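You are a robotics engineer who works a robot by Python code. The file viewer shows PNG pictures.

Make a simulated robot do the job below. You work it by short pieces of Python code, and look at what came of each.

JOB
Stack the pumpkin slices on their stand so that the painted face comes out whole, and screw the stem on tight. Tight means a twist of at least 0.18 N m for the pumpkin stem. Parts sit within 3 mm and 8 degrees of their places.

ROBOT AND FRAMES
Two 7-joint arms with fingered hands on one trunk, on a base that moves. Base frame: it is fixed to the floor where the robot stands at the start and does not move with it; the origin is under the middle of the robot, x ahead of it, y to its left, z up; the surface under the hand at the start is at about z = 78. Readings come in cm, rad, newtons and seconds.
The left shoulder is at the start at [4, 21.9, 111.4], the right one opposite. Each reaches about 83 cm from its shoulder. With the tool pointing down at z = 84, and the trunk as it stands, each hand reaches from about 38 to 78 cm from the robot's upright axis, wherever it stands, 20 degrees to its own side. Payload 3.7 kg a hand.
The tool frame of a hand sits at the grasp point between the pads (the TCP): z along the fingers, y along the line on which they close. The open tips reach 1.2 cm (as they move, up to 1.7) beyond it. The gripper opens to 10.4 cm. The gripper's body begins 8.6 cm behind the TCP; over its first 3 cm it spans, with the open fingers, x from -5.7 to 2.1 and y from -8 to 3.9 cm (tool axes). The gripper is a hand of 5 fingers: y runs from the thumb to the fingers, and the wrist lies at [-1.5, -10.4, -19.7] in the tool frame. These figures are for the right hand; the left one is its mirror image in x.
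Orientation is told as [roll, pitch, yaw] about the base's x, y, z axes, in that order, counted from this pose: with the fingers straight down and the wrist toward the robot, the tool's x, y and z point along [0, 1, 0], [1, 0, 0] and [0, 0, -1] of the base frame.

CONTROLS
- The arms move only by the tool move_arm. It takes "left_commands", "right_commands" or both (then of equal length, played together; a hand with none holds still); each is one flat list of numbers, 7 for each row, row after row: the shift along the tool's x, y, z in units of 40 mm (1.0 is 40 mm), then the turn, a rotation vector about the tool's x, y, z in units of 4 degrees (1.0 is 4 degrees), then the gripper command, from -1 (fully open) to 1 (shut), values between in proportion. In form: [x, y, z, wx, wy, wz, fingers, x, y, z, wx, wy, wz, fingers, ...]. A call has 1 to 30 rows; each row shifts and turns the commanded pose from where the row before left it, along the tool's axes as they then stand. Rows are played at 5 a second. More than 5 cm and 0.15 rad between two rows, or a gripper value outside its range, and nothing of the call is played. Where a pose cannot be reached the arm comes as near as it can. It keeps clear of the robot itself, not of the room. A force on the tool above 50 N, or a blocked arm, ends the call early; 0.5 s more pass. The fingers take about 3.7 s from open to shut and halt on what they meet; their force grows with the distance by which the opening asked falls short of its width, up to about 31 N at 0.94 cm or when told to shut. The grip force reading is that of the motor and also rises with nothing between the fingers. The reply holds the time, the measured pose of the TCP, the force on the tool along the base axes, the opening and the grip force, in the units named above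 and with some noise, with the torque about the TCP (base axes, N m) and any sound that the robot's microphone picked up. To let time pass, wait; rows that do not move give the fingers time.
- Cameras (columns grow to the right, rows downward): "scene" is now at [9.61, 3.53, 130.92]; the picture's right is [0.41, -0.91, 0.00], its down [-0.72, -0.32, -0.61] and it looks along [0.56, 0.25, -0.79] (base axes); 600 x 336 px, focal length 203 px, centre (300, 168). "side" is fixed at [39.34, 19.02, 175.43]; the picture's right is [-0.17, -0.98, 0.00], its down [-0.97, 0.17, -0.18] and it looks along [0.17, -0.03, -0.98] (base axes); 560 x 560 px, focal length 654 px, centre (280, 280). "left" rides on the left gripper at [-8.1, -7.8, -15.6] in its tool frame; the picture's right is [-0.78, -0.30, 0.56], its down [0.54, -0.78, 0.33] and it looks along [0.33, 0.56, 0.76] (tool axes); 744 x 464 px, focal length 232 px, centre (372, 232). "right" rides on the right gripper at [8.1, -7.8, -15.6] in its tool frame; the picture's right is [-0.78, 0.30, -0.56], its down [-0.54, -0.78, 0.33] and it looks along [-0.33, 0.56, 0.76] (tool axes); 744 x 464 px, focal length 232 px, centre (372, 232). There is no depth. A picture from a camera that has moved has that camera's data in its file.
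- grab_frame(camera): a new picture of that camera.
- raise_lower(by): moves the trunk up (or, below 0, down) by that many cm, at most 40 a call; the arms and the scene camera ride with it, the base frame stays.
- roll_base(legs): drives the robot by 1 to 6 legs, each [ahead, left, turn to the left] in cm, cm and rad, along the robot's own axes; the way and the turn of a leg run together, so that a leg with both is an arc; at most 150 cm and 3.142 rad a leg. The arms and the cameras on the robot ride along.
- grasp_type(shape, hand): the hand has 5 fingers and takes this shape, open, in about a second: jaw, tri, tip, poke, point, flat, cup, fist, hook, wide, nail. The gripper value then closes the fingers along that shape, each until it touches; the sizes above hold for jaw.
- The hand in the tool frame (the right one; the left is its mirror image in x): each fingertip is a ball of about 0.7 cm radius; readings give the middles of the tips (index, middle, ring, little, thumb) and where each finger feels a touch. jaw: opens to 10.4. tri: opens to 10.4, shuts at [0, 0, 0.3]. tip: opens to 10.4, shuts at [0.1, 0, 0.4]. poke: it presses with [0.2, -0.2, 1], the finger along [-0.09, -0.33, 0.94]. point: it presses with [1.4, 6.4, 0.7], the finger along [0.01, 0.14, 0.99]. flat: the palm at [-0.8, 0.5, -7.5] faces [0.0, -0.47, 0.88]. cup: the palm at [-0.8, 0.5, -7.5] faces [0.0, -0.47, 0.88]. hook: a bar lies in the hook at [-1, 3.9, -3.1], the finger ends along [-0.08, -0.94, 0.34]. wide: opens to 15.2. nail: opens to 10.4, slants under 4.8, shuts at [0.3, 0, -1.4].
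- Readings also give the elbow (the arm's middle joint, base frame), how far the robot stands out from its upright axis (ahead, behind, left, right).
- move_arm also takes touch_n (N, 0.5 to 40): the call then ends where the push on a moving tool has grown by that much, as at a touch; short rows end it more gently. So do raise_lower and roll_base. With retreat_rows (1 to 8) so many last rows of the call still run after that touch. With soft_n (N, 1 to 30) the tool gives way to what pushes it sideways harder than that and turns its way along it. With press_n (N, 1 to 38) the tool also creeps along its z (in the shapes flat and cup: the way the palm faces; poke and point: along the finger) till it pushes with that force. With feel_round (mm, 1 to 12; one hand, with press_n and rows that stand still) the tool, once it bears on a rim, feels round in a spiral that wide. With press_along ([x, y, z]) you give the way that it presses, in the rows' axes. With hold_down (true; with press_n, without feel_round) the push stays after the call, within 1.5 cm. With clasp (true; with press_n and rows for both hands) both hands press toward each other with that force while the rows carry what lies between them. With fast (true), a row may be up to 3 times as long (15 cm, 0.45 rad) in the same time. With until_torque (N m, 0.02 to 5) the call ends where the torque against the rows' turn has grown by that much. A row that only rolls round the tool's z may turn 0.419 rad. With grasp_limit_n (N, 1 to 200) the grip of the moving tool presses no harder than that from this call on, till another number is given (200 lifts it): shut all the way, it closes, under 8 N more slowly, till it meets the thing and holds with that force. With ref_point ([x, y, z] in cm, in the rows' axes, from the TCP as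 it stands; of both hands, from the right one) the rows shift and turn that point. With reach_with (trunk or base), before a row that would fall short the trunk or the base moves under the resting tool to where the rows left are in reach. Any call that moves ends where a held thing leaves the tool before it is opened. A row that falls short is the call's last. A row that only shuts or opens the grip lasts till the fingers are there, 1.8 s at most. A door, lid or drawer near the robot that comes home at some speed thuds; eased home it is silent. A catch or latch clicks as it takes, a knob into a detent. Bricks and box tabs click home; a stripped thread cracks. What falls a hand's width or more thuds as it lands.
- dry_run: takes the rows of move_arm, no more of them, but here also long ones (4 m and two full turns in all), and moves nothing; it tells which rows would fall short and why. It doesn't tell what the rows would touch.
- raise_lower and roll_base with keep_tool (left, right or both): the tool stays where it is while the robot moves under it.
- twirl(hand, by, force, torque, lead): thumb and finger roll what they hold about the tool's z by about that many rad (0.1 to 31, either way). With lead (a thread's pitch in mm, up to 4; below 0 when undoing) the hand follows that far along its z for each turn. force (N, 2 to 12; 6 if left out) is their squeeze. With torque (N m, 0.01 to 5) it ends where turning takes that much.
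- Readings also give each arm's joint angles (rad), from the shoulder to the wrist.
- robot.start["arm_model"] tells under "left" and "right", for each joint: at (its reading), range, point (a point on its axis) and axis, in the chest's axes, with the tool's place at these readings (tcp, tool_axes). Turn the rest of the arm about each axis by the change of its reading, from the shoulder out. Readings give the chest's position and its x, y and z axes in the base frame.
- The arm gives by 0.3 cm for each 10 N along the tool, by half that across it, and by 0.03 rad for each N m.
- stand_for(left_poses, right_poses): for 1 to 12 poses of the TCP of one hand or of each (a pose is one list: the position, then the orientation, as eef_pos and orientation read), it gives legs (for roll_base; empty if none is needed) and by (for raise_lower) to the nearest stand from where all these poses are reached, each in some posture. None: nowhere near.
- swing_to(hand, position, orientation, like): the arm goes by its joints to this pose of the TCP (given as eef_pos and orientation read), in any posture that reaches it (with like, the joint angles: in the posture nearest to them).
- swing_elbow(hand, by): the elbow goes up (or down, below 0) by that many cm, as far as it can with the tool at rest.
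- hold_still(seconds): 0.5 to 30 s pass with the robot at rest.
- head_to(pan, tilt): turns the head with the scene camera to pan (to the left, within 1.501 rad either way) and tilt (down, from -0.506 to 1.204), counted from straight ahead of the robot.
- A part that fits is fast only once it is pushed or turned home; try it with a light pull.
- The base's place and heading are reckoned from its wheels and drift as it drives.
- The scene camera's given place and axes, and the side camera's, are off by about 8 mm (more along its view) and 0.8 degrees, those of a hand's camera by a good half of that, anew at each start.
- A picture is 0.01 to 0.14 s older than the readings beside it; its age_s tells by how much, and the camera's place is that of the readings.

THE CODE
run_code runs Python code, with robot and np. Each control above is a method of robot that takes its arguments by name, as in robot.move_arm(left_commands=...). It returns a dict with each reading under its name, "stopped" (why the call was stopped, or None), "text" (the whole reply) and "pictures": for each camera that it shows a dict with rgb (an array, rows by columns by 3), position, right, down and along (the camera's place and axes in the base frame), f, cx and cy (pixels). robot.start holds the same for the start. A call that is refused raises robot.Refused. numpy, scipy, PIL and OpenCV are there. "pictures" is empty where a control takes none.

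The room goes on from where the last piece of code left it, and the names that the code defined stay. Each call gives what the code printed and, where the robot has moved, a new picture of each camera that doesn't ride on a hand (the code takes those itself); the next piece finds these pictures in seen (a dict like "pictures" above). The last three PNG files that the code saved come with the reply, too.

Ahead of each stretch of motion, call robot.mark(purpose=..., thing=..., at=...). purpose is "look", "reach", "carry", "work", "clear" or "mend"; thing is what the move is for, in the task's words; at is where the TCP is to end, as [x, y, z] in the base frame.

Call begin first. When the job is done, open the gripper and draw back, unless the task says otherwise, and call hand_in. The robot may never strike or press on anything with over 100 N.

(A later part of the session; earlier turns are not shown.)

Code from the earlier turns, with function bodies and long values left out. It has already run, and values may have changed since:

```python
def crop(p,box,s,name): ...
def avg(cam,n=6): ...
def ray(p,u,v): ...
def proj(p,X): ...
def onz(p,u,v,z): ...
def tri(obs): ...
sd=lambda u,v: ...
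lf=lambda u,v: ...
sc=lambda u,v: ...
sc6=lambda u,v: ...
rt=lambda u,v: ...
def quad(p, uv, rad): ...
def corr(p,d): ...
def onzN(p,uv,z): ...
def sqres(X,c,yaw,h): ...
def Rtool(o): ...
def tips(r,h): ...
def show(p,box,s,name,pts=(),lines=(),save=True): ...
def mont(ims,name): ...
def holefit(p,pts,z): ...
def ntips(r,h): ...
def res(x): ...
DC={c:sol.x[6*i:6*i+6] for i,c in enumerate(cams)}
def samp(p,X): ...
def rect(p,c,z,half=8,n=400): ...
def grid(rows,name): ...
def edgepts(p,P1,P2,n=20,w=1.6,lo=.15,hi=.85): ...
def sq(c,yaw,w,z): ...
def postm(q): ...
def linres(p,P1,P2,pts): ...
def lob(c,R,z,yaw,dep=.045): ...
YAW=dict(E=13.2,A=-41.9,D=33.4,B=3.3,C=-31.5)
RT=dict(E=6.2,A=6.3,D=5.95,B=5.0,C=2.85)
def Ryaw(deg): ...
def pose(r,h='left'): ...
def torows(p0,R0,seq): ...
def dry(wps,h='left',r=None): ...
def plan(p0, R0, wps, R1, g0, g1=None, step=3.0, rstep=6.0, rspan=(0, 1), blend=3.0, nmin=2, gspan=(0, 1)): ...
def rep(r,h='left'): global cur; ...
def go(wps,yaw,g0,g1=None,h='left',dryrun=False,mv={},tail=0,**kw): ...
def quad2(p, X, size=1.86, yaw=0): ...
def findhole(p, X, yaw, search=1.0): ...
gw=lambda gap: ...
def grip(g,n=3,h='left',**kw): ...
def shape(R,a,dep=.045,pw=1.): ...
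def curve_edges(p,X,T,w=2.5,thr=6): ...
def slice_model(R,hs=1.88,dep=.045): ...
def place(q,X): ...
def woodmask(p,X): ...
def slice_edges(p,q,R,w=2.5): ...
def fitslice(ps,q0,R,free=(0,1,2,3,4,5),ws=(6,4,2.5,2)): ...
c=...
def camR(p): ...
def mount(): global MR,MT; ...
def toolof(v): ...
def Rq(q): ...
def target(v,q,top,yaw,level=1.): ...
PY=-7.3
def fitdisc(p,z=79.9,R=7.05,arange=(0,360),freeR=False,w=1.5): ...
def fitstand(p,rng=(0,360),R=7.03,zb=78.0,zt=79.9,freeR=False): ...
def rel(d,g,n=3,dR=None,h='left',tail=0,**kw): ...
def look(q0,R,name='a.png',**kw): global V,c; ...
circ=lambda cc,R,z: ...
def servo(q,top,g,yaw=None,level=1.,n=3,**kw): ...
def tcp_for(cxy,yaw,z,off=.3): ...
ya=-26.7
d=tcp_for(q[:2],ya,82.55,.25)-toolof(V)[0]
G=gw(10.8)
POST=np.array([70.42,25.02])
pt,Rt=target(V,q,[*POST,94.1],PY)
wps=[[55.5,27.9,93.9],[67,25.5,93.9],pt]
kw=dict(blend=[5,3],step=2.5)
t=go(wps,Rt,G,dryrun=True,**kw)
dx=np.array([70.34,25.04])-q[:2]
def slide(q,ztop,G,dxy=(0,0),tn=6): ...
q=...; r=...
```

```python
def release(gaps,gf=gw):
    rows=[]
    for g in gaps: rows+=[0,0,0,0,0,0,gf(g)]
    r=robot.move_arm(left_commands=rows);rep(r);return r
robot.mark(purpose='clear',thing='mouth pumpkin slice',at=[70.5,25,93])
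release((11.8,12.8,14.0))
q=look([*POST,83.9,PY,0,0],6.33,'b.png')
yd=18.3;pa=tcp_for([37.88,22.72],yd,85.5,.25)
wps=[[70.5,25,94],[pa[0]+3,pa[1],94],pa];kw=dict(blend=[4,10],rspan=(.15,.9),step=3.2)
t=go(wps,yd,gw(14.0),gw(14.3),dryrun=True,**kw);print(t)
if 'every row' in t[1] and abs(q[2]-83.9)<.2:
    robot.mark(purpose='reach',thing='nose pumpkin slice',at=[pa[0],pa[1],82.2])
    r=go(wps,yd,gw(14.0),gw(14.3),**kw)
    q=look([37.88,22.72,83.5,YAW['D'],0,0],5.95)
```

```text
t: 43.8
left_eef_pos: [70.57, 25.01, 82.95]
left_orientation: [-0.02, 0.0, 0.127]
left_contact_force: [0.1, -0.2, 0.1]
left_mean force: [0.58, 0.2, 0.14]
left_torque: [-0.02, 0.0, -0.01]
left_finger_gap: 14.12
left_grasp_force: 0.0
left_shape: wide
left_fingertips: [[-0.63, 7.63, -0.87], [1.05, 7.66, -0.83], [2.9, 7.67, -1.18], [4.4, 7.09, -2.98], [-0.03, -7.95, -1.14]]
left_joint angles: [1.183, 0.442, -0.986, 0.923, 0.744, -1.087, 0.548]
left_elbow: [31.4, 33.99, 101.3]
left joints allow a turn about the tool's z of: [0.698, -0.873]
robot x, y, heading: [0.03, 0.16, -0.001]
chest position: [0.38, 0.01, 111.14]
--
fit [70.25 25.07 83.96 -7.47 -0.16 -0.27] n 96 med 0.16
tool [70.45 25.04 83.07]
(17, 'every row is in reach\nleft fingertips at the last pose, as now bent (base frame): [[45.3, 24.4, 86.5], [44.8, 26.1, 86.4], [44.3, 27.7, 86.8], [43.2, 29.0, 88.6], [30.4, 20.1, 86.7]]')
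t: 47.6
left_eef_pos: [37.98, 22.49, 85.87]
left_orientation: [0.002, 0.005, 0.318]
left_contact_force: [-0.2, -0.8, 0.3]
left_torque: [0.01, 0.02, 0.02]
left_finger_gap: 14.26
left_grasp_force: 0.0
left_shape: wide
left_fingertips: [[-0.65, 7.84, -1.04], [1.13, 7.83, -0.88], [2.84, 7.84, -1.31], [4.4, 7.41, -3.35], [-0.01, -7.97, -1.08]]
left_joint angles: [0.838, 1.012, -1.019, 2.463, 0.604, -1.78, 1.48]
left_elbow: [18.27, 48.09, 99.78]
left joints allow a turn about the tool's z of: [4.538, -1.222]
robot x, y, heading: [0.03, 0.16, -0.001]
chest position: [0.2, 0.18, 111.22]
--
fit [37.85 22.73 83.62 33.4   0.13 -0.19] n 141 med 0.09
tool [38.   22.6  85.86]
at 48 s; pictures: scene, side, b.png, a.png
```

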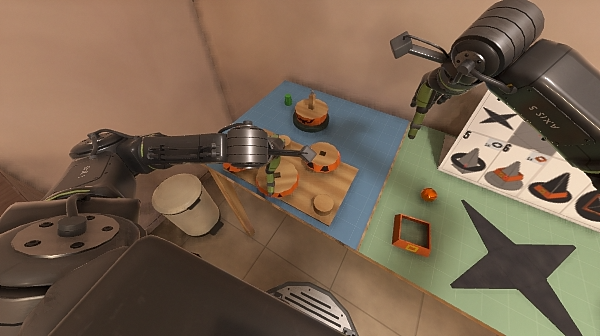

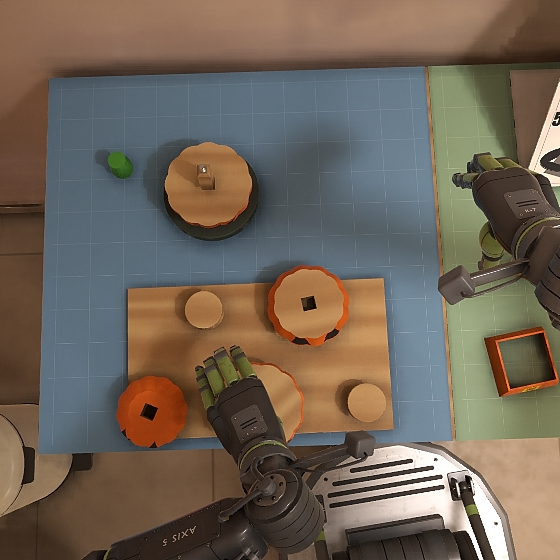

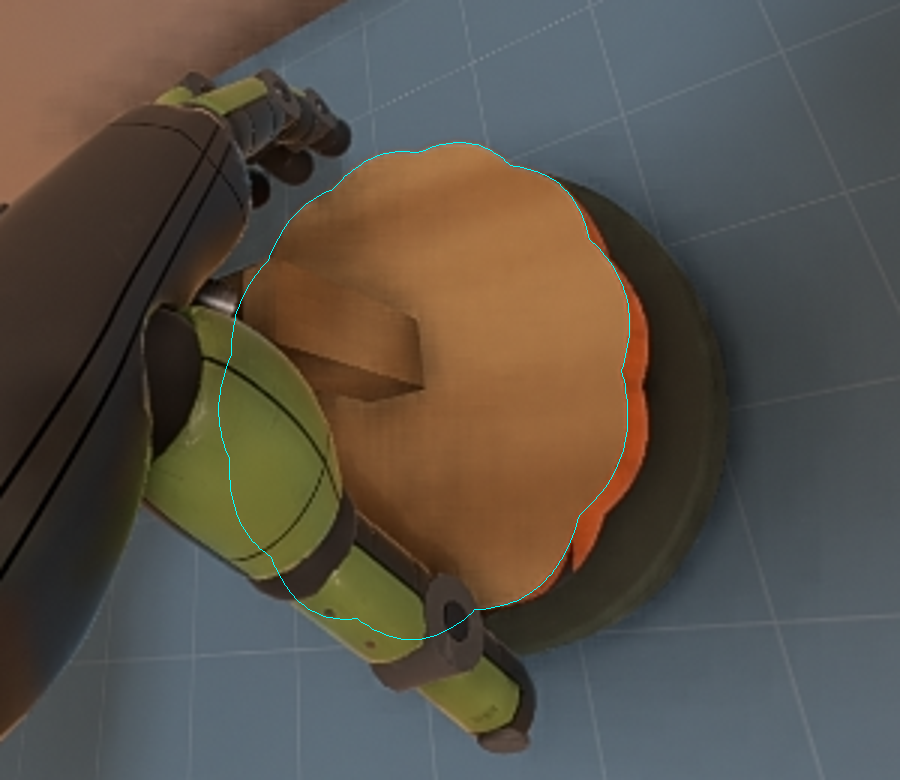

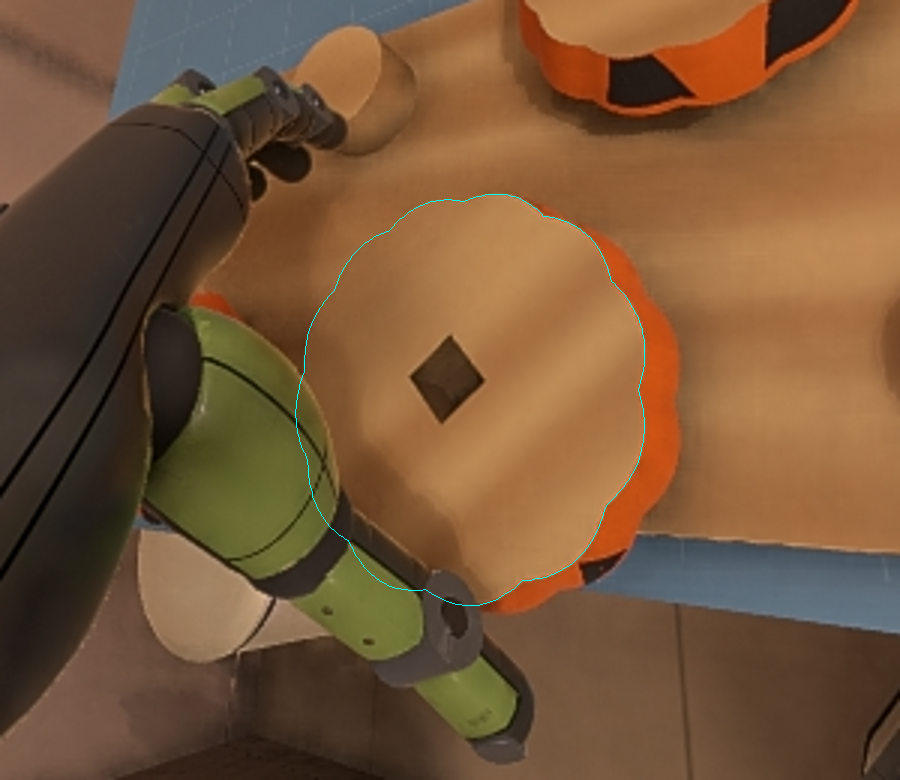

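```python
d=tcp_for(q[:2],yd,82.2,.25)-toolof(V)[0];print(d)
r=rel(np.outer([.25,.65,.9,1],d),gw(14.0))
G=gw(10.6)
r=grip(G,4,grasp_limit_n=15)
if 11.0<r['left_finger_gap']<12.8:
    robot.mark(purpose='carry',thing='nose pumpkin slice',at=[70.4,25,84.6])
    r=rel([[0,0,.6],[0,0,1.8],[.2,0,3.2],[.6,0,4.]],G)
    q=look([*(np.array(r['left_eef_pos'])+[-.2,.1,1.3]),YAW['D'],0,0],5.95)
```

```text
[-0.07516489 -0.10491867 -3.66191262]
t: 48.9
left_eef_pos: [37.96, 22.41, 81.89]
left_orientation: [0.002, 0.005, 0.316]
left_contact_force: [-0.1, -0.3, 0.2]
left_torque: [0.02, 0.0, 0.0]
left_finger_gap: 14.21
left_grasp_force: 0.1
left_shape: wide
left_fingertips: [[-0.59, 7.61, -0.9], [1.18, 7.7, -0.83], [2.73, 7.82, -1.16], [4.41, 7.35, -3.16], [0.02, -7.92, -0.98]]
left_joint angles: [0.75, 1.007, -1.08, 2.423, 0.475, -1.703, 1.497]
left_elbow: [17.3, 48.05, 98.59]
left joints allow a turn about the tool's z of: [4.538, -1.222]
robot x, y, heading: [0.03, 0.16, -0.001]
chest position: [0.2, 0.17, 111.22]
--
t: 50.6
left_eef_pos: [37.92, 22.35, 82.21]
left_orientation: [0.002, 0.007, 0.315]
left_contact_force: [-1.7, -0.3, 4.8]
left_mean force: [-0.38, 0.03, 2.0]
left_torque: [-0.08, 0.14, -0.02]
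left_finger_gap: 11.41
left_grasp_force: 14.9
left_shape: wide
left_fingertips: [[-0.7, 6.4, -0.04], [1.14, 6.29, 0.19], [2.81, 5.85, 0.06], [4.33, 5.55, -1.91], [-0.14, -6.59, -0.18]]
left_touch: [[-0.61, 5.57, -1.45], [1.17, 5.79, 0.23], [2.47, 5.35, 0.16], -, [-0.04, -6.01, -0.54]]
left_joint angles: [0.752, 1.009, -1.075, 2.423, 0.483, -1.703, 1.496]
left_elbow: [17.34, 47.52, 98.93]
left joints allow a turn about the tool's z of: [4.538, -1.222]
robot x, y, heading: [0.03, 0.16, -0.001]
chest position: [0.15, 0.15, 111.22]
--
t: 51.8
left_eef_pos: [38.38, 22.36, 86.18]
left_orientation: [0.002, 0.003, 0.316]
left_contact_force: [-0.4, -0.1, -0.8]
left_torque: [0.01, 0.01, 0.0]
left_finger_gap: 11.49
left_grasp_force: 15.3
left_shape: wide
left_fingertips: [[-0.72, 6.3, 0.03], [1.12, 6.35, 0.08], [2.76, 5.88, 0.11], [4.33, 5.55, -1.91], [0.03, -6.59, -0.19]]
left_touch: [[-0.66, 5.8, -0.31], [1.17, 5.8, 0.12], [2.45, 5.46, 0.03], -, [-0.01, -5.98, -0.5]]
left_joint angles: [0.859, 0.995, -1.023, 2.449, 0.614, -1.791, 1.478]
left_elbow: [18.63, 47.55, 100.02]
left joints allow a turn about the tool's z of: [4.538, -1.222]
robot x, y, heading: [0.03, 0.16, -0.001]
chest position: [0.23, 0.17, 111.21]
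--
fit [38.24 22.56 87.56 33.48  0.26 -0.4 ] n 100 med 0.09
tool [38.4  22.25 86.19]
at 52 s; pictures: scene, side, a.png
```

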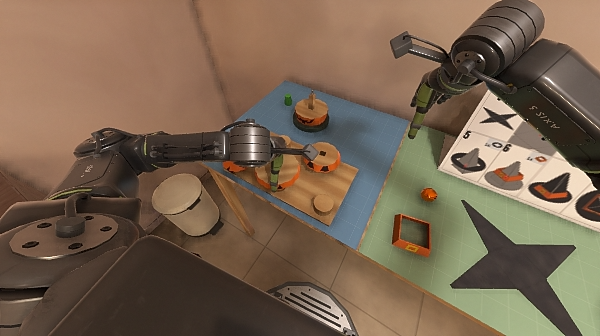

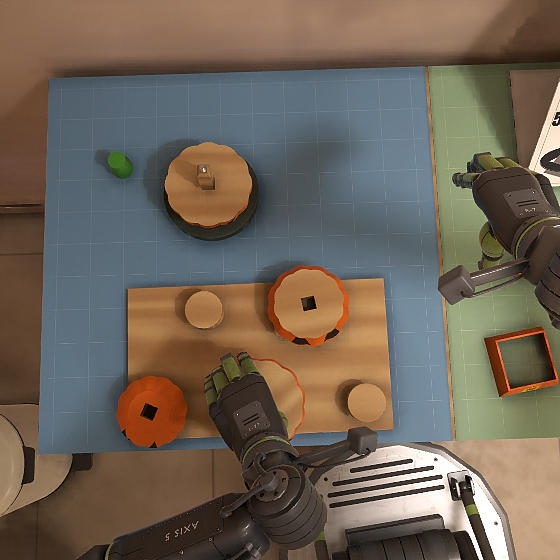

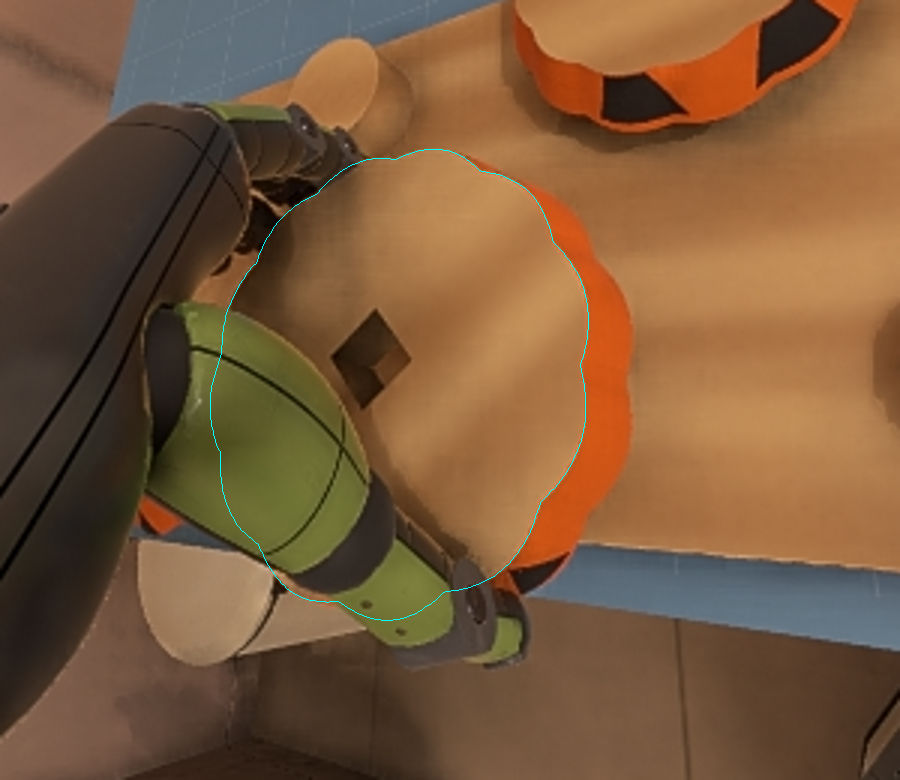

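```python
POST=np.array([70.38,25.04])
pt,Rt=target(V,q,[*POST,94.1],PY);print(pt)
wps=[[50,23.5,93.5],[67,24.7,93.5],pt];kw=dict(blend=[8,3],step=3)
t=go(wps,Rt,G,dryrun=True,**kw);print(t)
if 'every row' in t[1]:
    r=go(wps,Rt,G,**kw)
    q=look([*POST,94.1,PY,0,0],5.95)
    qb=fitstand(c,(150,300),R=7.15)
    if np.linalg.norm(q[:2]-POST)<.6:
        r=servo(q,[*POST,92.05],G,touch_n=5)
        q=look([*POST,92.05,PY,0,0],5.95)
        show(c,(340,255,390,305),12,'b.png',lines=[circ(POST,.3,91.4)])
```

```text
[70.28807482 24.70251234 92.72924587]
(14, 'every row is in reach\nleft fingertips at the last pose, as now bent (base frame): [[75.8, 21.9, 92.5], [76.5, 23.6, 92.4], [76.8, 25.3, 92.4], [77.1, 26.8, 94.4], [64.2, 27.5, 92.9]]')
t: 55.5
left_eef_pos: [70.25, 24.8, 92.53]
left_orientation: [0.002, 0.013, -0.394]
left_contact_force: [0.3, 0.3, -1.2]
left_torque: [-0.01, -0.01, 0.03]
left_finger_gap: 11.61
left_grasp_force: 14.6
left_shape: wide
left_fingertips: [[-0.59, 6.22, -0.01], [1.08, 6.13, 0.16], [2.68, 5.9, 0.01], [4.33, 5.55, -1.91], [0.02, -6.75, -0.21]]
left_touch: [[-0.55, 5.69, -0.18], [1.05, 5.65, 0.38], [2.55, 5.39, 0.2], -, [0.04, -6.14, -0.33]]
left_joint angles: [1.36, 0.459, -0.911, 0.81, 1.14, -1.199, -0.185]
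left_elbow: [32.85, 34.34, 106.38]
left joints allow a turn about the tool's z of: [0.349, -1.571]
robot x, y, heading: [0.03, 0.16, -0.001]
chest position: [0.27, 0.01, 111.33]
--
fit [70.19 25.35 94.17 -7.08  0.13  0.94] n 106 med 0.09
tool [70.19 24.95 92.77]
stand [70.35 25.06  7.15] 73 0.2
d [ 0.22 -0.31 -2.12]
t: 56.9
left_eef_pos: [70.44, 24.56, 90.36]
left_orientation: [0.005, -0.004, -0.394]
left_contact_force: [0.2, -0.1, -1.9]
left_torque: [0.02, 0.0, 0.03]
left_finger_gap: 11.59
left_grasp_force: 15.1
left_shape: wide
left_fingertips: [[-0.59, 6.22, -0.01], [1.08, 6.13, 0.16], [2.68, 5.9, 0.01], [4.33, 5.55, -1.91], [0.02, -6.75, -0.21]]
left_touch: [[-0.52, 5.73, -0.27], [1.07, 5.68, 0.25], [2.47, 5.34, 0.24], -, [-0.07, -6.22, -0.37]]
left_joint angles: [1.312, 0.459, -0.908, 0.824, 1.126, -1.143, -0.183]
left_elbow: [32.45, 34.49, 105.13]
left joints allow a turn about the tool's z of: [0.349, -1.571]
robot x, y, heading: [0.03, 0.16, -0.001]
chest position: [0.28, 0.02, 111.34]
--
fit [70.4  25.1  91.85 -7.01 -0.01 -0.08] n 105 med 0.07
tool [70.42 24.69 90.44]
at 57 s; pictures: scene, side, a.png, b.png
```

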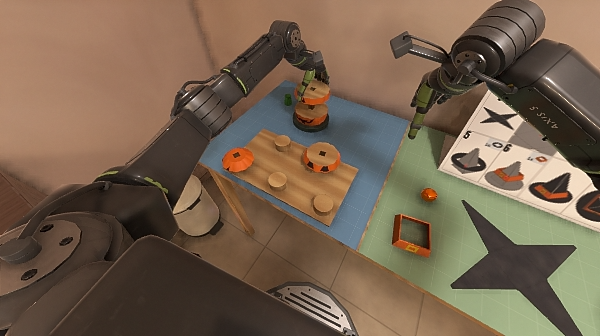

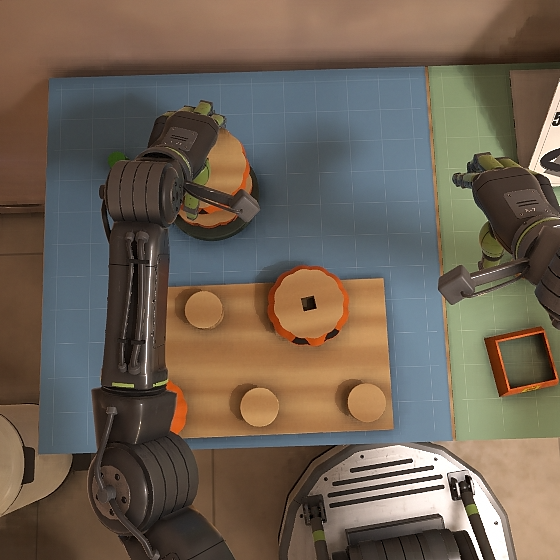

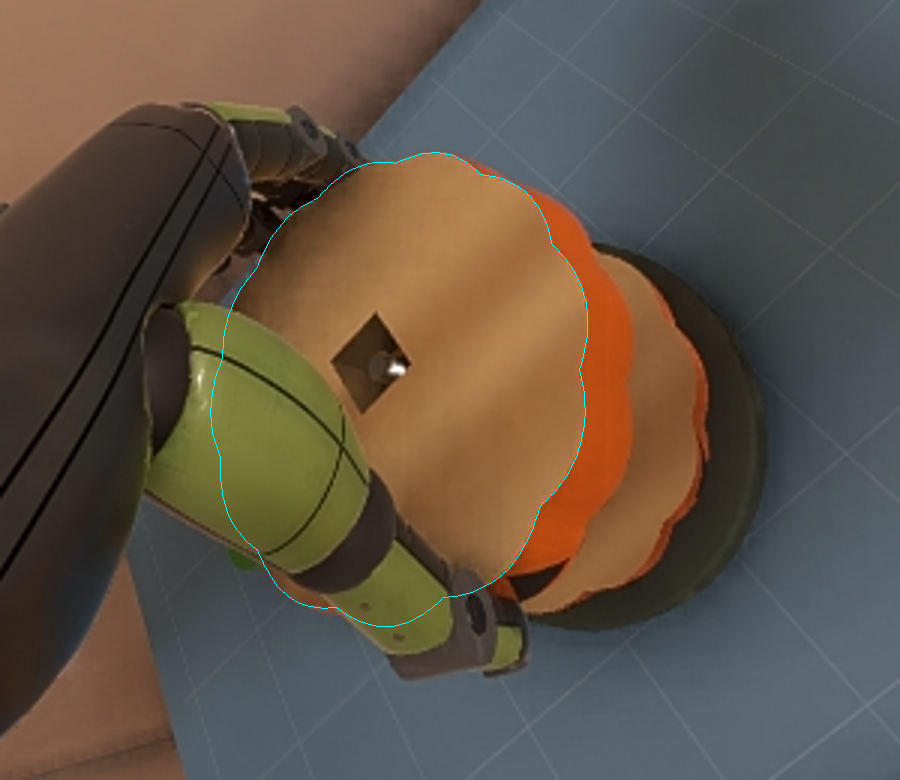

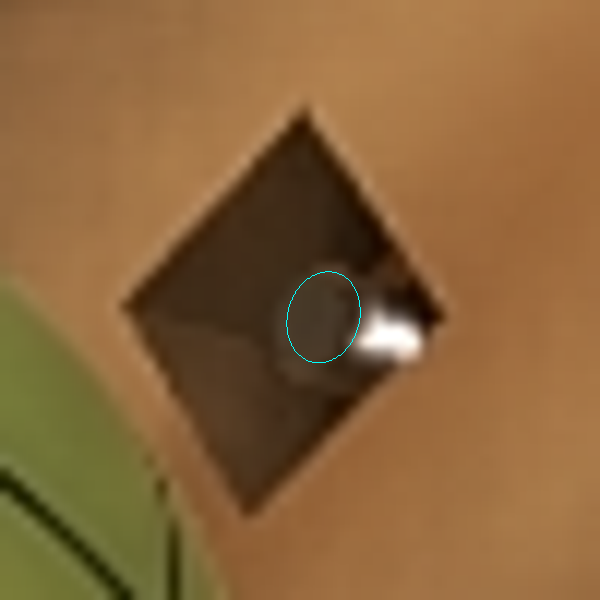

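```python
dz=np.array([.25,.55,.9,1.4,2.2,3.1,4.0,4.8,5.4,5.75,5.9])
r=rel(np.stack([0*dz-.02,0*dz-.03,-dz],1),G,touch_n=5)
q=look([*POST,r['left_eef_pos'][2]+1.45,PY,0,0],5.95)
```

```text
t: 59.9
left_eef_pos: [70.43, 24.78, 84.53]
left_orientation: [0.005, -0.005, -0.396]
left_contact_force: [-0.7, -2.7, 1.3]
left_torque: [-0.06, -0.13, -0.02]
left_finger_gap: 11.66
left_grasp_force: 14.5
left_shape: wide
left_fingertips: [[-0.59, 6.22, -0.01], [1.08, 6.13, 0.16], [2.82, 5.73, 0.08], [4.33, 5.55, -1.91], [-0.11, -6.78, -0.32]]
left_touch: [[-0.54, 5.76, -0.38], [1.04, 5.66, 0.15], [2.41, 5.21, 0.08], -, [-0.01, -6.19, -0.42]]
left_joint angles: [1.22, 0.442, -0.899, 0.78, 1.115, -1.04, -0.232]
left_elbow: [31.83, 34.14, 102.25]
left joints allow a turn about the tool's z of: [0.349, -1.396]
robot x, y, heading: [0.03, 0.16, -0.001]
chest position: [0.22, 0.03, 111.3]
--
fit [70.38 25.03 86.04 -6.79 -0.35  0.14] n 84 med 0.11
tool [70.44 24.66 84.65]
at 60 s; pictures: scene, side, a.png
```

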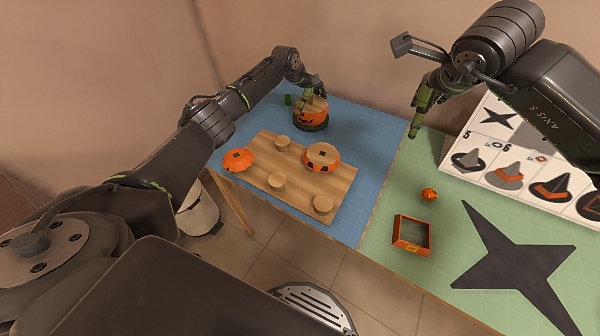

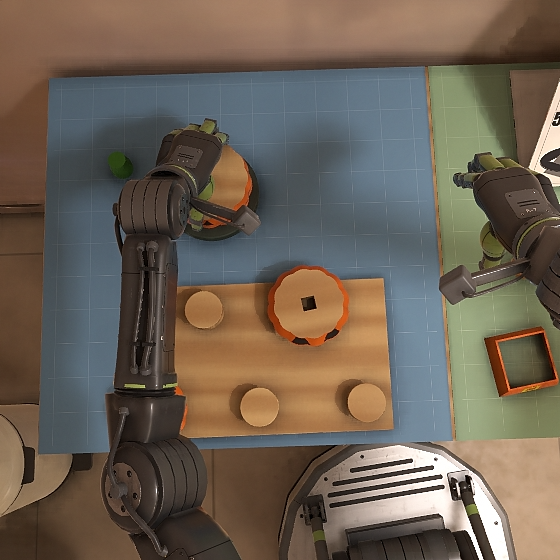

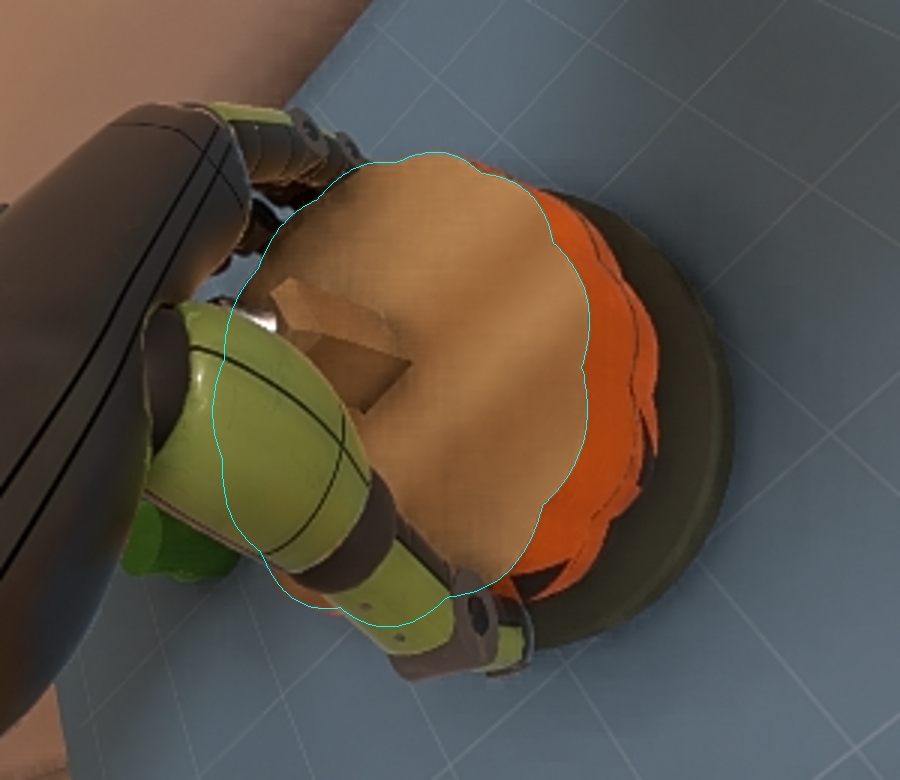

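```python
robot.mark(purpose='clear',thing='nose pumpkin slice',at=[70.4,24.8,93])
release((12.0,13.8))
q=look([*POST,85.9,PY,0,0],5.95,'b.png')
yb=-11.8;pa=tcp_for([50.92,13.58],yb,85.3,.25)
wps=[[70.4,24.8,94],[pa[0]+1,pa[1]+2,94],pa];kw=dict(blend=[4,9],rspan=(.15,.9),step=3.2)
t=go(wps,yb,gw(13.8),gw(13.6),dryrun=True,**kw);print(t)
if 'every row' in t[1] and abs(q[2]-85.95)<.2:
    robot.mark(purpose='reach',thing='eye pumpkin slice',at=[pa[0],pa[1],81.7])
    r=go(wps,yb,gw(13.8),gw(13.6),**kw)
    q=look([50.92,13.58,83.5,YAW['B'],0,0],5.0)
```

```text
t: 61.0
left_eef_pos: [70.4, 24.95, 84.37]
left_orientation: [0.005, -0.004, -0.394]
left_contact_force: [-0.4, 1.1, 0.3]
left_mean force: [0.1, -1.07, 0.84]
left_torque: [0.02, 0.0, 0.01]
left_finger_gap: 13.95
left_grasp_force: 0.1
left_shape: wide
left_fingertips: [[-0.49, 7.61, -0.86], [1.07, 7.63, -0.71], [2.8, 7.66, -1.02], [4.46, 6.99, -2.99], [-0.01, -7.61, -0.93]]
left_joint angles: [1.216, 0.442, -0.897, 0.778, 1.115, -1.038, -0.236]
left_elbow: [31.95, 34.03, 102.24]
left joints allow a turn about the tool's z of: [0.349, -1.396]
robot x, y, heading: [0.03, 0.16, -0.001]
chest position: [0.36, 0.05, 111.32]
--
fit [70.21 25.06 85.98 -7.   -0.39 -0.06] n 98 med 0.1
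tool [70.26 24.84 84.41]
(14, 'every row is in reach\nleft fingertips at the last pose, as now bent (base frame): [[58.3, 10.9, 86.4], [58.6, 12.6, 86.2], [59.0, 14.2, 86.5], [58.7, 15.9, 88.4], [43.4, 14.6, 86.4]]')
t: 64.3
left_eef_pos: [50.99, 13.03, 85.58]
left_orientation: [-0.002, -0.002, -0.211]
left_contact_force: [0.5, -0.2, -0.3]
left_torque: [0.02, -0.03, 0.02]
left_finger_gap: 13.69
left_grasp_force: 0.0
left_shape: wide
left_fingertips: [[-0.67, 7.53, -0.77], [1.15, 7.47, -0.6], [2.86, 7.63, -1.06], [4.31, 7.15, -3.11], [0.0, -7.6, -0.81]]
left_joint angles: [1.004, 0.702, -1.056, 1.951, 0.717, -1.401, 0.855]
left_elbow: [26.05, 41.1, 98.31]
left joints allow a turn about the tool's z of: [3.491, -2.269]
robot x, y, heading: [0.03, 0.16, -0.001]
chest position: [0.2, -0.03, 111.27]
--
fit [50.84 13.62 83.63  3.29 -0.26 -0.36] n 152 med 0.1
tool [50.82 13.04 85.63]
at 64 s; pictures: scene, side, b.png, a.png
```

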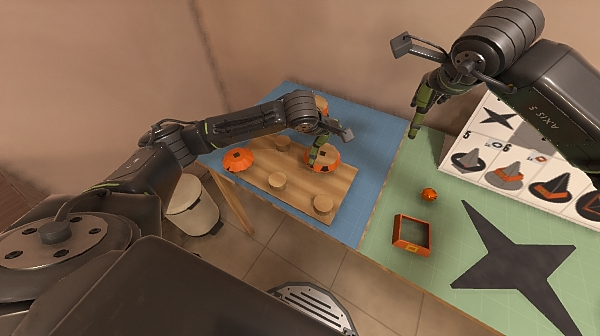

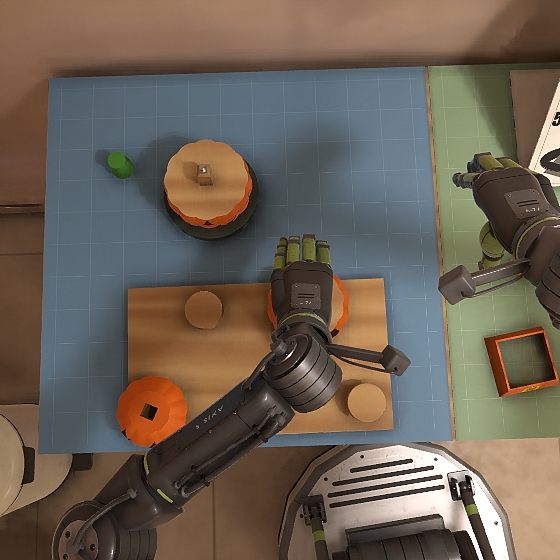

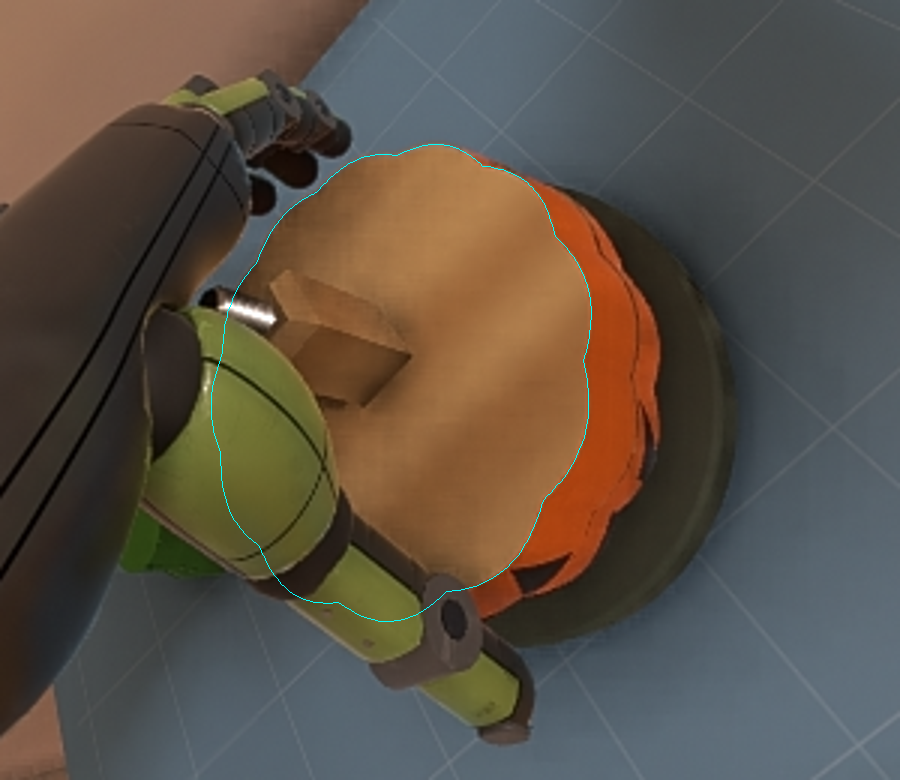

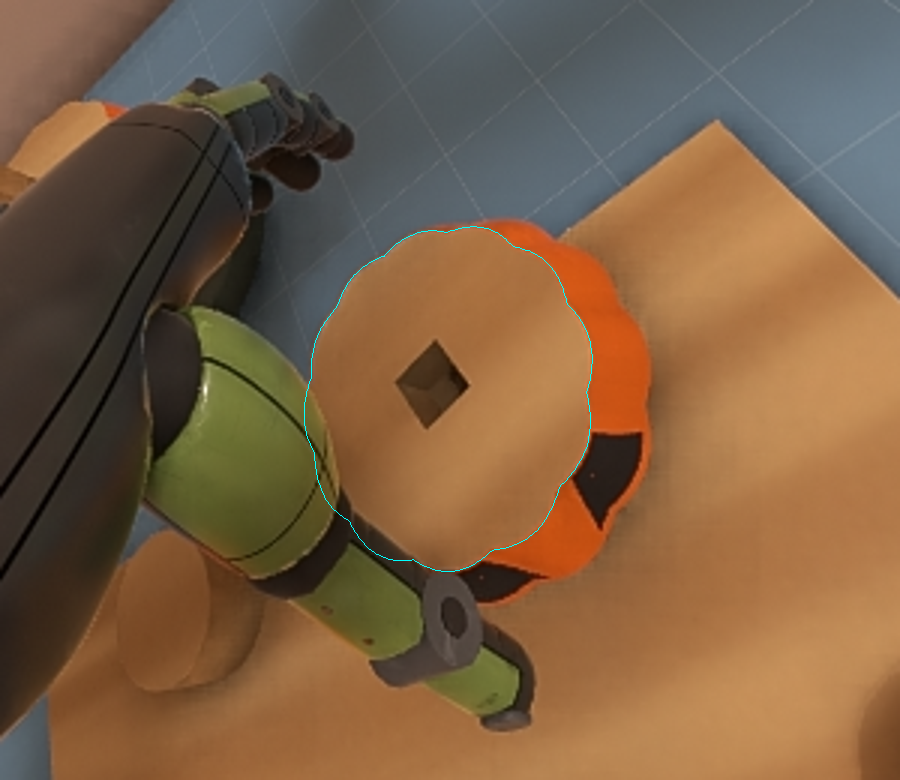

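```python
d=tcp_for(q[:2],yb,81.7,.25)-toolof(V)[0];print(d)
r=rel(np.outer([.25,.65,.9,1],d),gw(13.2))
G=gw(9.9)
r=grip(G,4,grasp_limit_n=15)
if 10.3<r['left_finger_gap']<12.2:
    robot.mark(purpose='carry',thing='eye pumpkin slice',at=[70.4,25,86.1])
    r=rel([[0,0,.6],[0,0,1.8],[.2,.1,3.2],[.5,.3,4.]],G)
    q=look([*(np.array(r['left_eef_pos'])+[-.2,.2,1.9]),YAW['B'],0,0],5.0)
```

```text
[-0.03118102  0.33432528 -3.9324418 ]
t: 65.6
left_eef_pos: [50.83, 13.36, 81.48]
left_orientation: [-0.002, -0.002, -0.211]
left_contact_force: [0.8, 0.0, -0.5]
left_torque: [0.0, 0.01, 0.0]
left_finger_gap: 13.19
left_grasp_force: 0.1
left_shape: wide
left_fingertips: [[-0.61, 7.32, -0.58], [1.22, 7.34, -0.56], [2.81, 7.37, -0.93], [4.34, 6.82, -2.85], [0.05, -7.32, -0.59]]
left_joint angles: [0.942, 0.712, -1.105, 1.92, 0.651, -1.307, 0.869]
left_elbow: [25.03, 41.37, 97.36]
left joints allow a turn about the tool's z of: [3.491, -2.269]
robot x, y, heading: [0.03, 0.16, -0.001]
chest position: [0.32, 0.11, 111.21]
--
t: 67.5
left_eef_pos: [50.88, 13.24, 81.62]
left_orientation: [-0.002, -0.001, -0.211]
left_contact_force: [-0.8, 1.2, 3.4]
left_mean force: [-0.27, 0.03, 1.88]
left_torque: [-0.01, 0.15, -0.01]
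left_finger_gap: 10.56
left_grasp_force: 14.9
left_shape: wide
left_fingertips: [[-0.62, 6.21, 0.22], [1.1, 6.01, 0.39], [2.78, 5.61, 0.05], [4.25, 5.07, -1.51], [-0.05, -6.33, 0.01]]
left_touch: [[-0.44, 5.61, -0.01], [1.15, 5.49, 0.14], [2.48, 5.2, 0.08], -, [-0.03, -5.71, -0.13]]
left_joint angles: [0.946, 0.712, -1.103, 1.92, 0.654, -1.312, 0.869]
left_elbow: [25.03, 41.37, 97.36]
left joints allow a turn about the tool's z of: [3.491, -2.269]
robot x, y, heading: [0.03, 0.16, -0.001]
chest position: [0.28, 0.1, 111.21]
--
t: 68.7
left_eef_pos: [51.33, 13.8, 85.71]
left_orientation: [-0.002, -0.002, -0.212]
left_contact_force: [0.2, 0.4, 0.0]
left_torque: [0.02, -0.03, -0.04]
left_finger_gap: 9.65
left_grasp_force: 0.0
left_shape: wide
left_fingertips: [[-0.65, 5.52, 0.28], [1.11, 5.65, 0.46], [2.64, 5.69, 0.09], [4.28, 5.42, -1.66], [0.02, -5.69, 0.23]]
left_joint angles: [1.014, 0.717, -1.058, 1.941, 0.737, -1.388, 0.841]
left_elbow: [25.88, 41.38, 98.9]
left joints allow a turn about the tool's z of: [3.491, -2.269]
robot x, y, heading: [0.03, 0.16, -0.001]
chest position: [0.34, 0.11, 111.21]
stopped in row 4 (left hand): the held thing left the tool; the commanded pose is now the measured one
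--
fit [48.81 14.12 86.63 -3.94  0.83 43.26] n 51 med 0.42
tool [51.18 13.77 85.72]
at 69 s; pictures: scene, side, a.png
```

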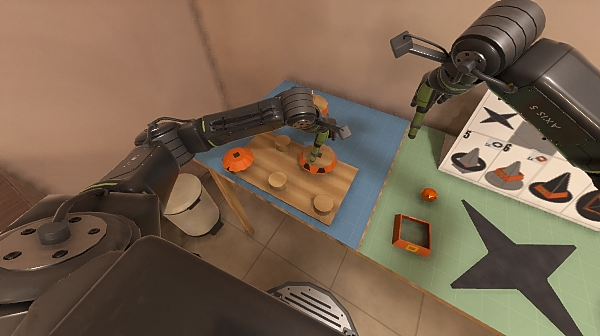

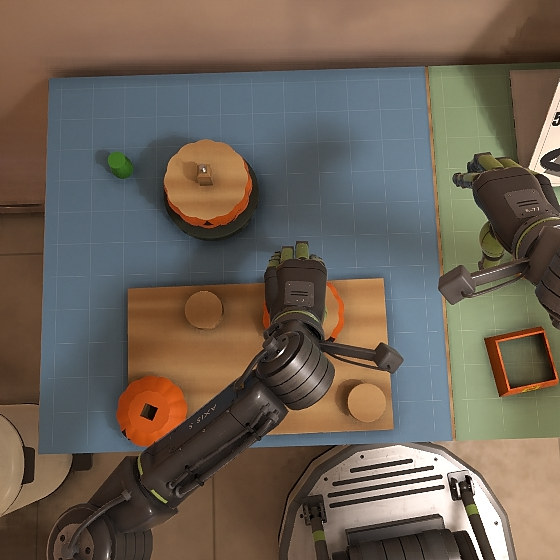

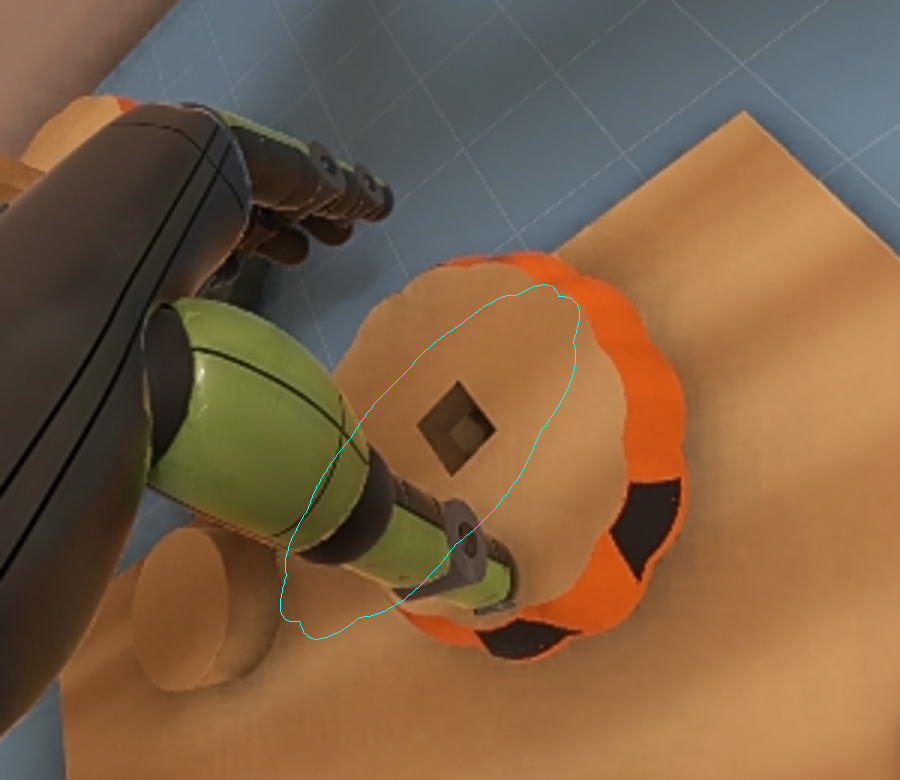

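```python
X=onz(c,240+456/3,160+428/3,83.6);print(X)
q=look([*X,3,0,0],5.0)
```

```text
[49.70481537 14.4509371  83.6       ]
fit [49.73 14.47 83.59  4.45  0.07 -0.46] n 138 med 0.1
tool [51.18 13.77 85.72]
at 69 s; pictures: a.png
```

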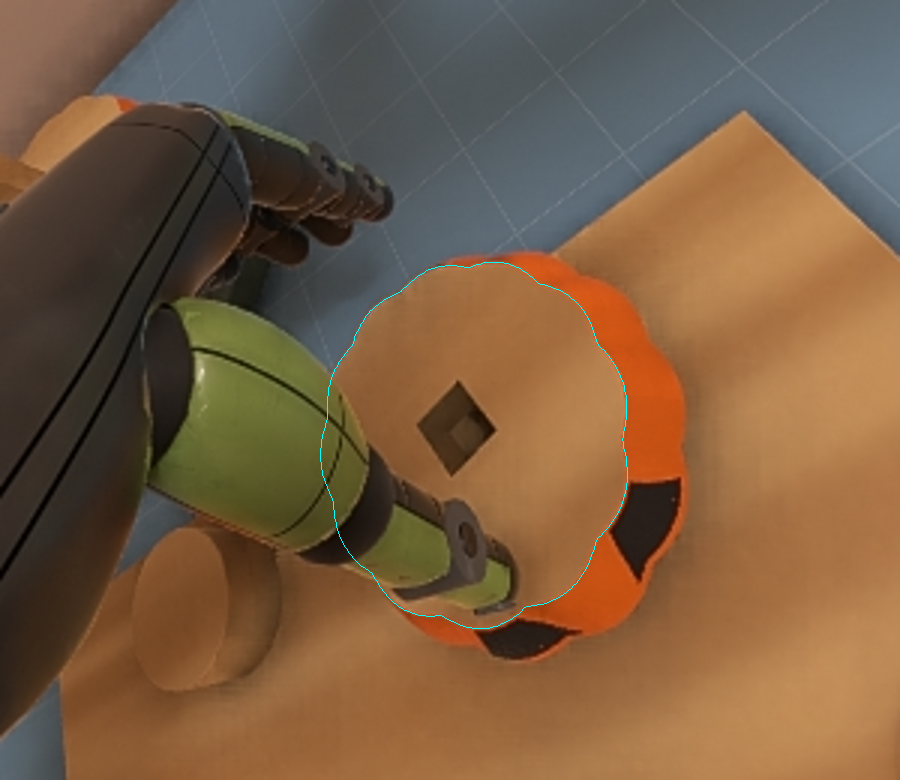

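```python
yb=q[3]-15
pt=tcp_for(q[:2],yb,80.9,.2);p,R=toolof(V);d=pt-p;print(d)
robot.mark(purpose='mend',thing='eye pumpkin slice',at=list(pt))
f=np.array([[.15,0],[.4,0],[.7,0],[.9,.03],[1,.1],[1,.22],[1,.42],[1,.66],[1,.88],[1,1]])
r=rel(np.c_[np.outer(f[:,0],d[:2]),f[:,1]*d[2]],gw(13.4),dR=Ryaw(yb)@R.T)
q=look(q,5.0)
e=tcp_for(q[:2],yb,80.9,.2)-toolof(V)[0];print(e)
if np.linalg.norm(e)<.3:
    r=grip(G,4,grasp_limit_n=12)
    q=look(q,5.0)
```

```text
[-1.48237448  0.50439121 -4.82430788]
t: 71.7
left_eef_pos: [49.97, 14.29, 80.98]
left_orientation: [-0.002, -0.002, -0.184]
left_contact_force: [0.4, 0.0, 0.1]
left_torque: [0.03, -0.02, -0.02]
left_finger_gap: 13.44
left_grasp_force: 0.1
left_shape: wide
left_fingertips: [[-0.63, 7.4, -0.73], [0.97, 7.38, -0.6], [2.64, 7.48, -0.93], [4.41, 7.02, -2.92], [0.0, -7.6, -0.7]]
left_joint angles: [0.904, 0.74, -1.086, 1.957, 0.628, -1.318, 0.895]
left_elbow: [23.84, 42.07, 96.85]
left joints allow a turn about the tool's z of: [3.491, -2.269]
robot x, y, heading: [0.03, 0.16, -0.001]
chest position: [0.32, 0.11, 111.21]
--
fit [49.77 14.51 83.57  4.49 -0.02 -0.68] n 109 med 0.16
tool [49.83 14.25 80.97]
[-0.09181485  0.06440325 -0.07336431]
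t: 73.3
left_eef_pos: [49.89, 14.25, 81.18]
left_orientation: [-0.003, -0.002, -0.186]
left_contact_force: [-1.3, -0.2, 3.2]
left_mean force: [-0.46, 0.52, 1.83]
left_torque: [0.02, 0.07, 0.0]
left_finger_gap: 10.83
left_grasp_force: 11.9
left_shape: wide
left_fingertips: [[-0.6, 6.34, 0.14], [1.05, 5.8, 0.28], [2.87, 5.47, 0.1], [4.3, 5.38, -1.78], [-0.14, -6.44, -0.13]]
left_touch: [[-0.48, 5.25, -1.34], [1.07, 5.51, -0.49], [2.51, 5.01, -0.54], -, [0.04, -5.78, -0.37]]
left_joint angles: [0.906, 0.742, -1.084, 1.957, 0.632, -1.319, 0.894]
left_elbow: [23.84, 42.07, 96.85]
left joints allow a turn about the tool's z of: [3.491, -2.269]
robot x, y, heading: [0.03, 0.16, -0.001]
chest position: [0.23, 0.1, 111.24]
--
fit [49.81 14.38 83.57  5.08 -0.07 -1.51] n 90 med 0.1
tool [49.76 14.18 81.17]
at 73 s; pictures: scene, side, a.png
```

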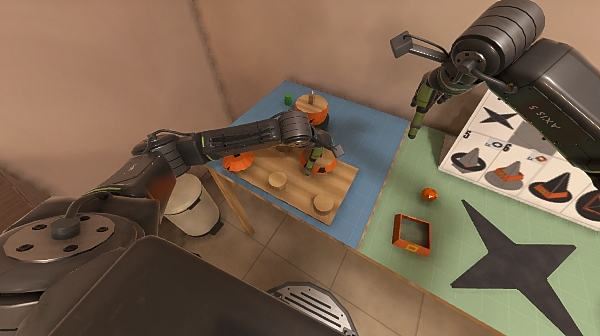

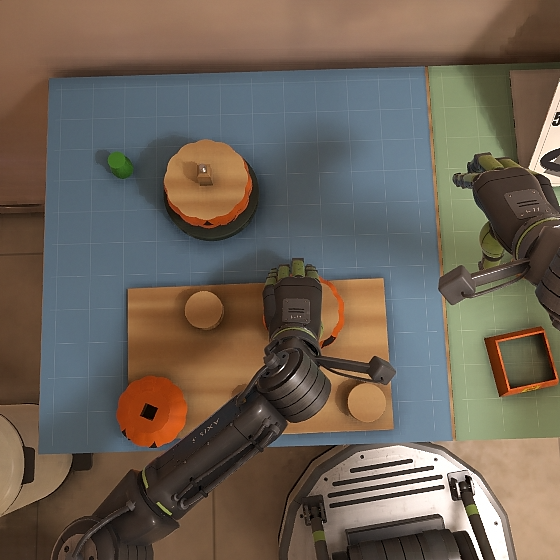

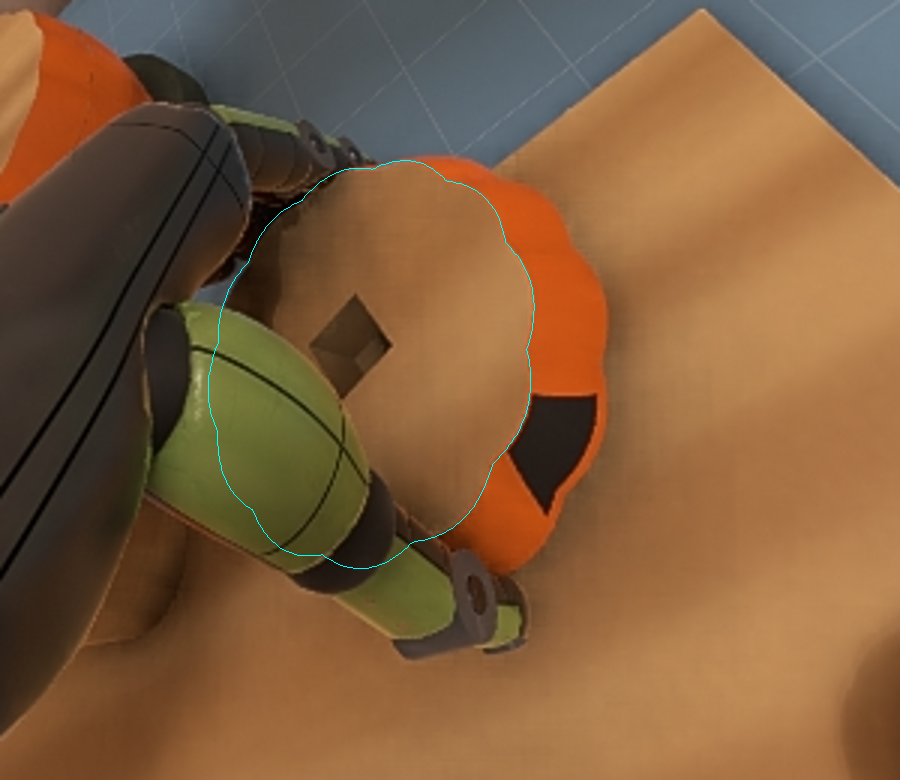

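```python
robot.mark(purpose='carry',thing='eye pumpkin slice',at=[70.4,25,86])
r=rel([[0,0,.3],[0,0,.8],[0,0,1.4],[0,0,1.8]],G)
q=look([*(q[:3]+[0,0,1.65]),q[3],0,0],5.0)
```

```text
t: 74.6
left_eef_pos: [49.85, 14.25, 82.56]
left_orientation: [-0.002, -0.002, -0.184]
left_contact_force: [0.2, -0.2, -1.4]
left_torque: [-0.01, -0.02, -0.01]
left_finger_gap: 10.77
left_grasp_force: 12.0
left_shape: wide
left_fingertips: [[-0.68, 6.31, 0.14], [1.17, 5.7, 0.41], [2.87, 5.47, 0.1], [4.3, 5.38, -1.78], [-0.14, -6.44, -0.13]]
left_touch: [[-0.54, 5.32, -1.37], [1.12, 5.54, -0.47], [2.47, 5.04, -0.44], -, [-0.03, -5.81, -0.32]]
left_joint angles: [0.929, 0.745, -1.068, 1.979, 0.658, -1.354, 0.892]
left_elbow: [24.07, 41.87, 97.17]
left joints allow a turn about the tool's z of: [3.491, -2.094]
robot x, y, heading: [0.03, 0.16, -0.001]
chest position: [0.14, 0.01, 111.26]
--
fit [49.82 14.45 84.9   5.31  0.6  -1.6 ] n 91 med 0.1
tool [49.81 14.26 82.58]
at 75 s; pictures: scene, side, a.png
```

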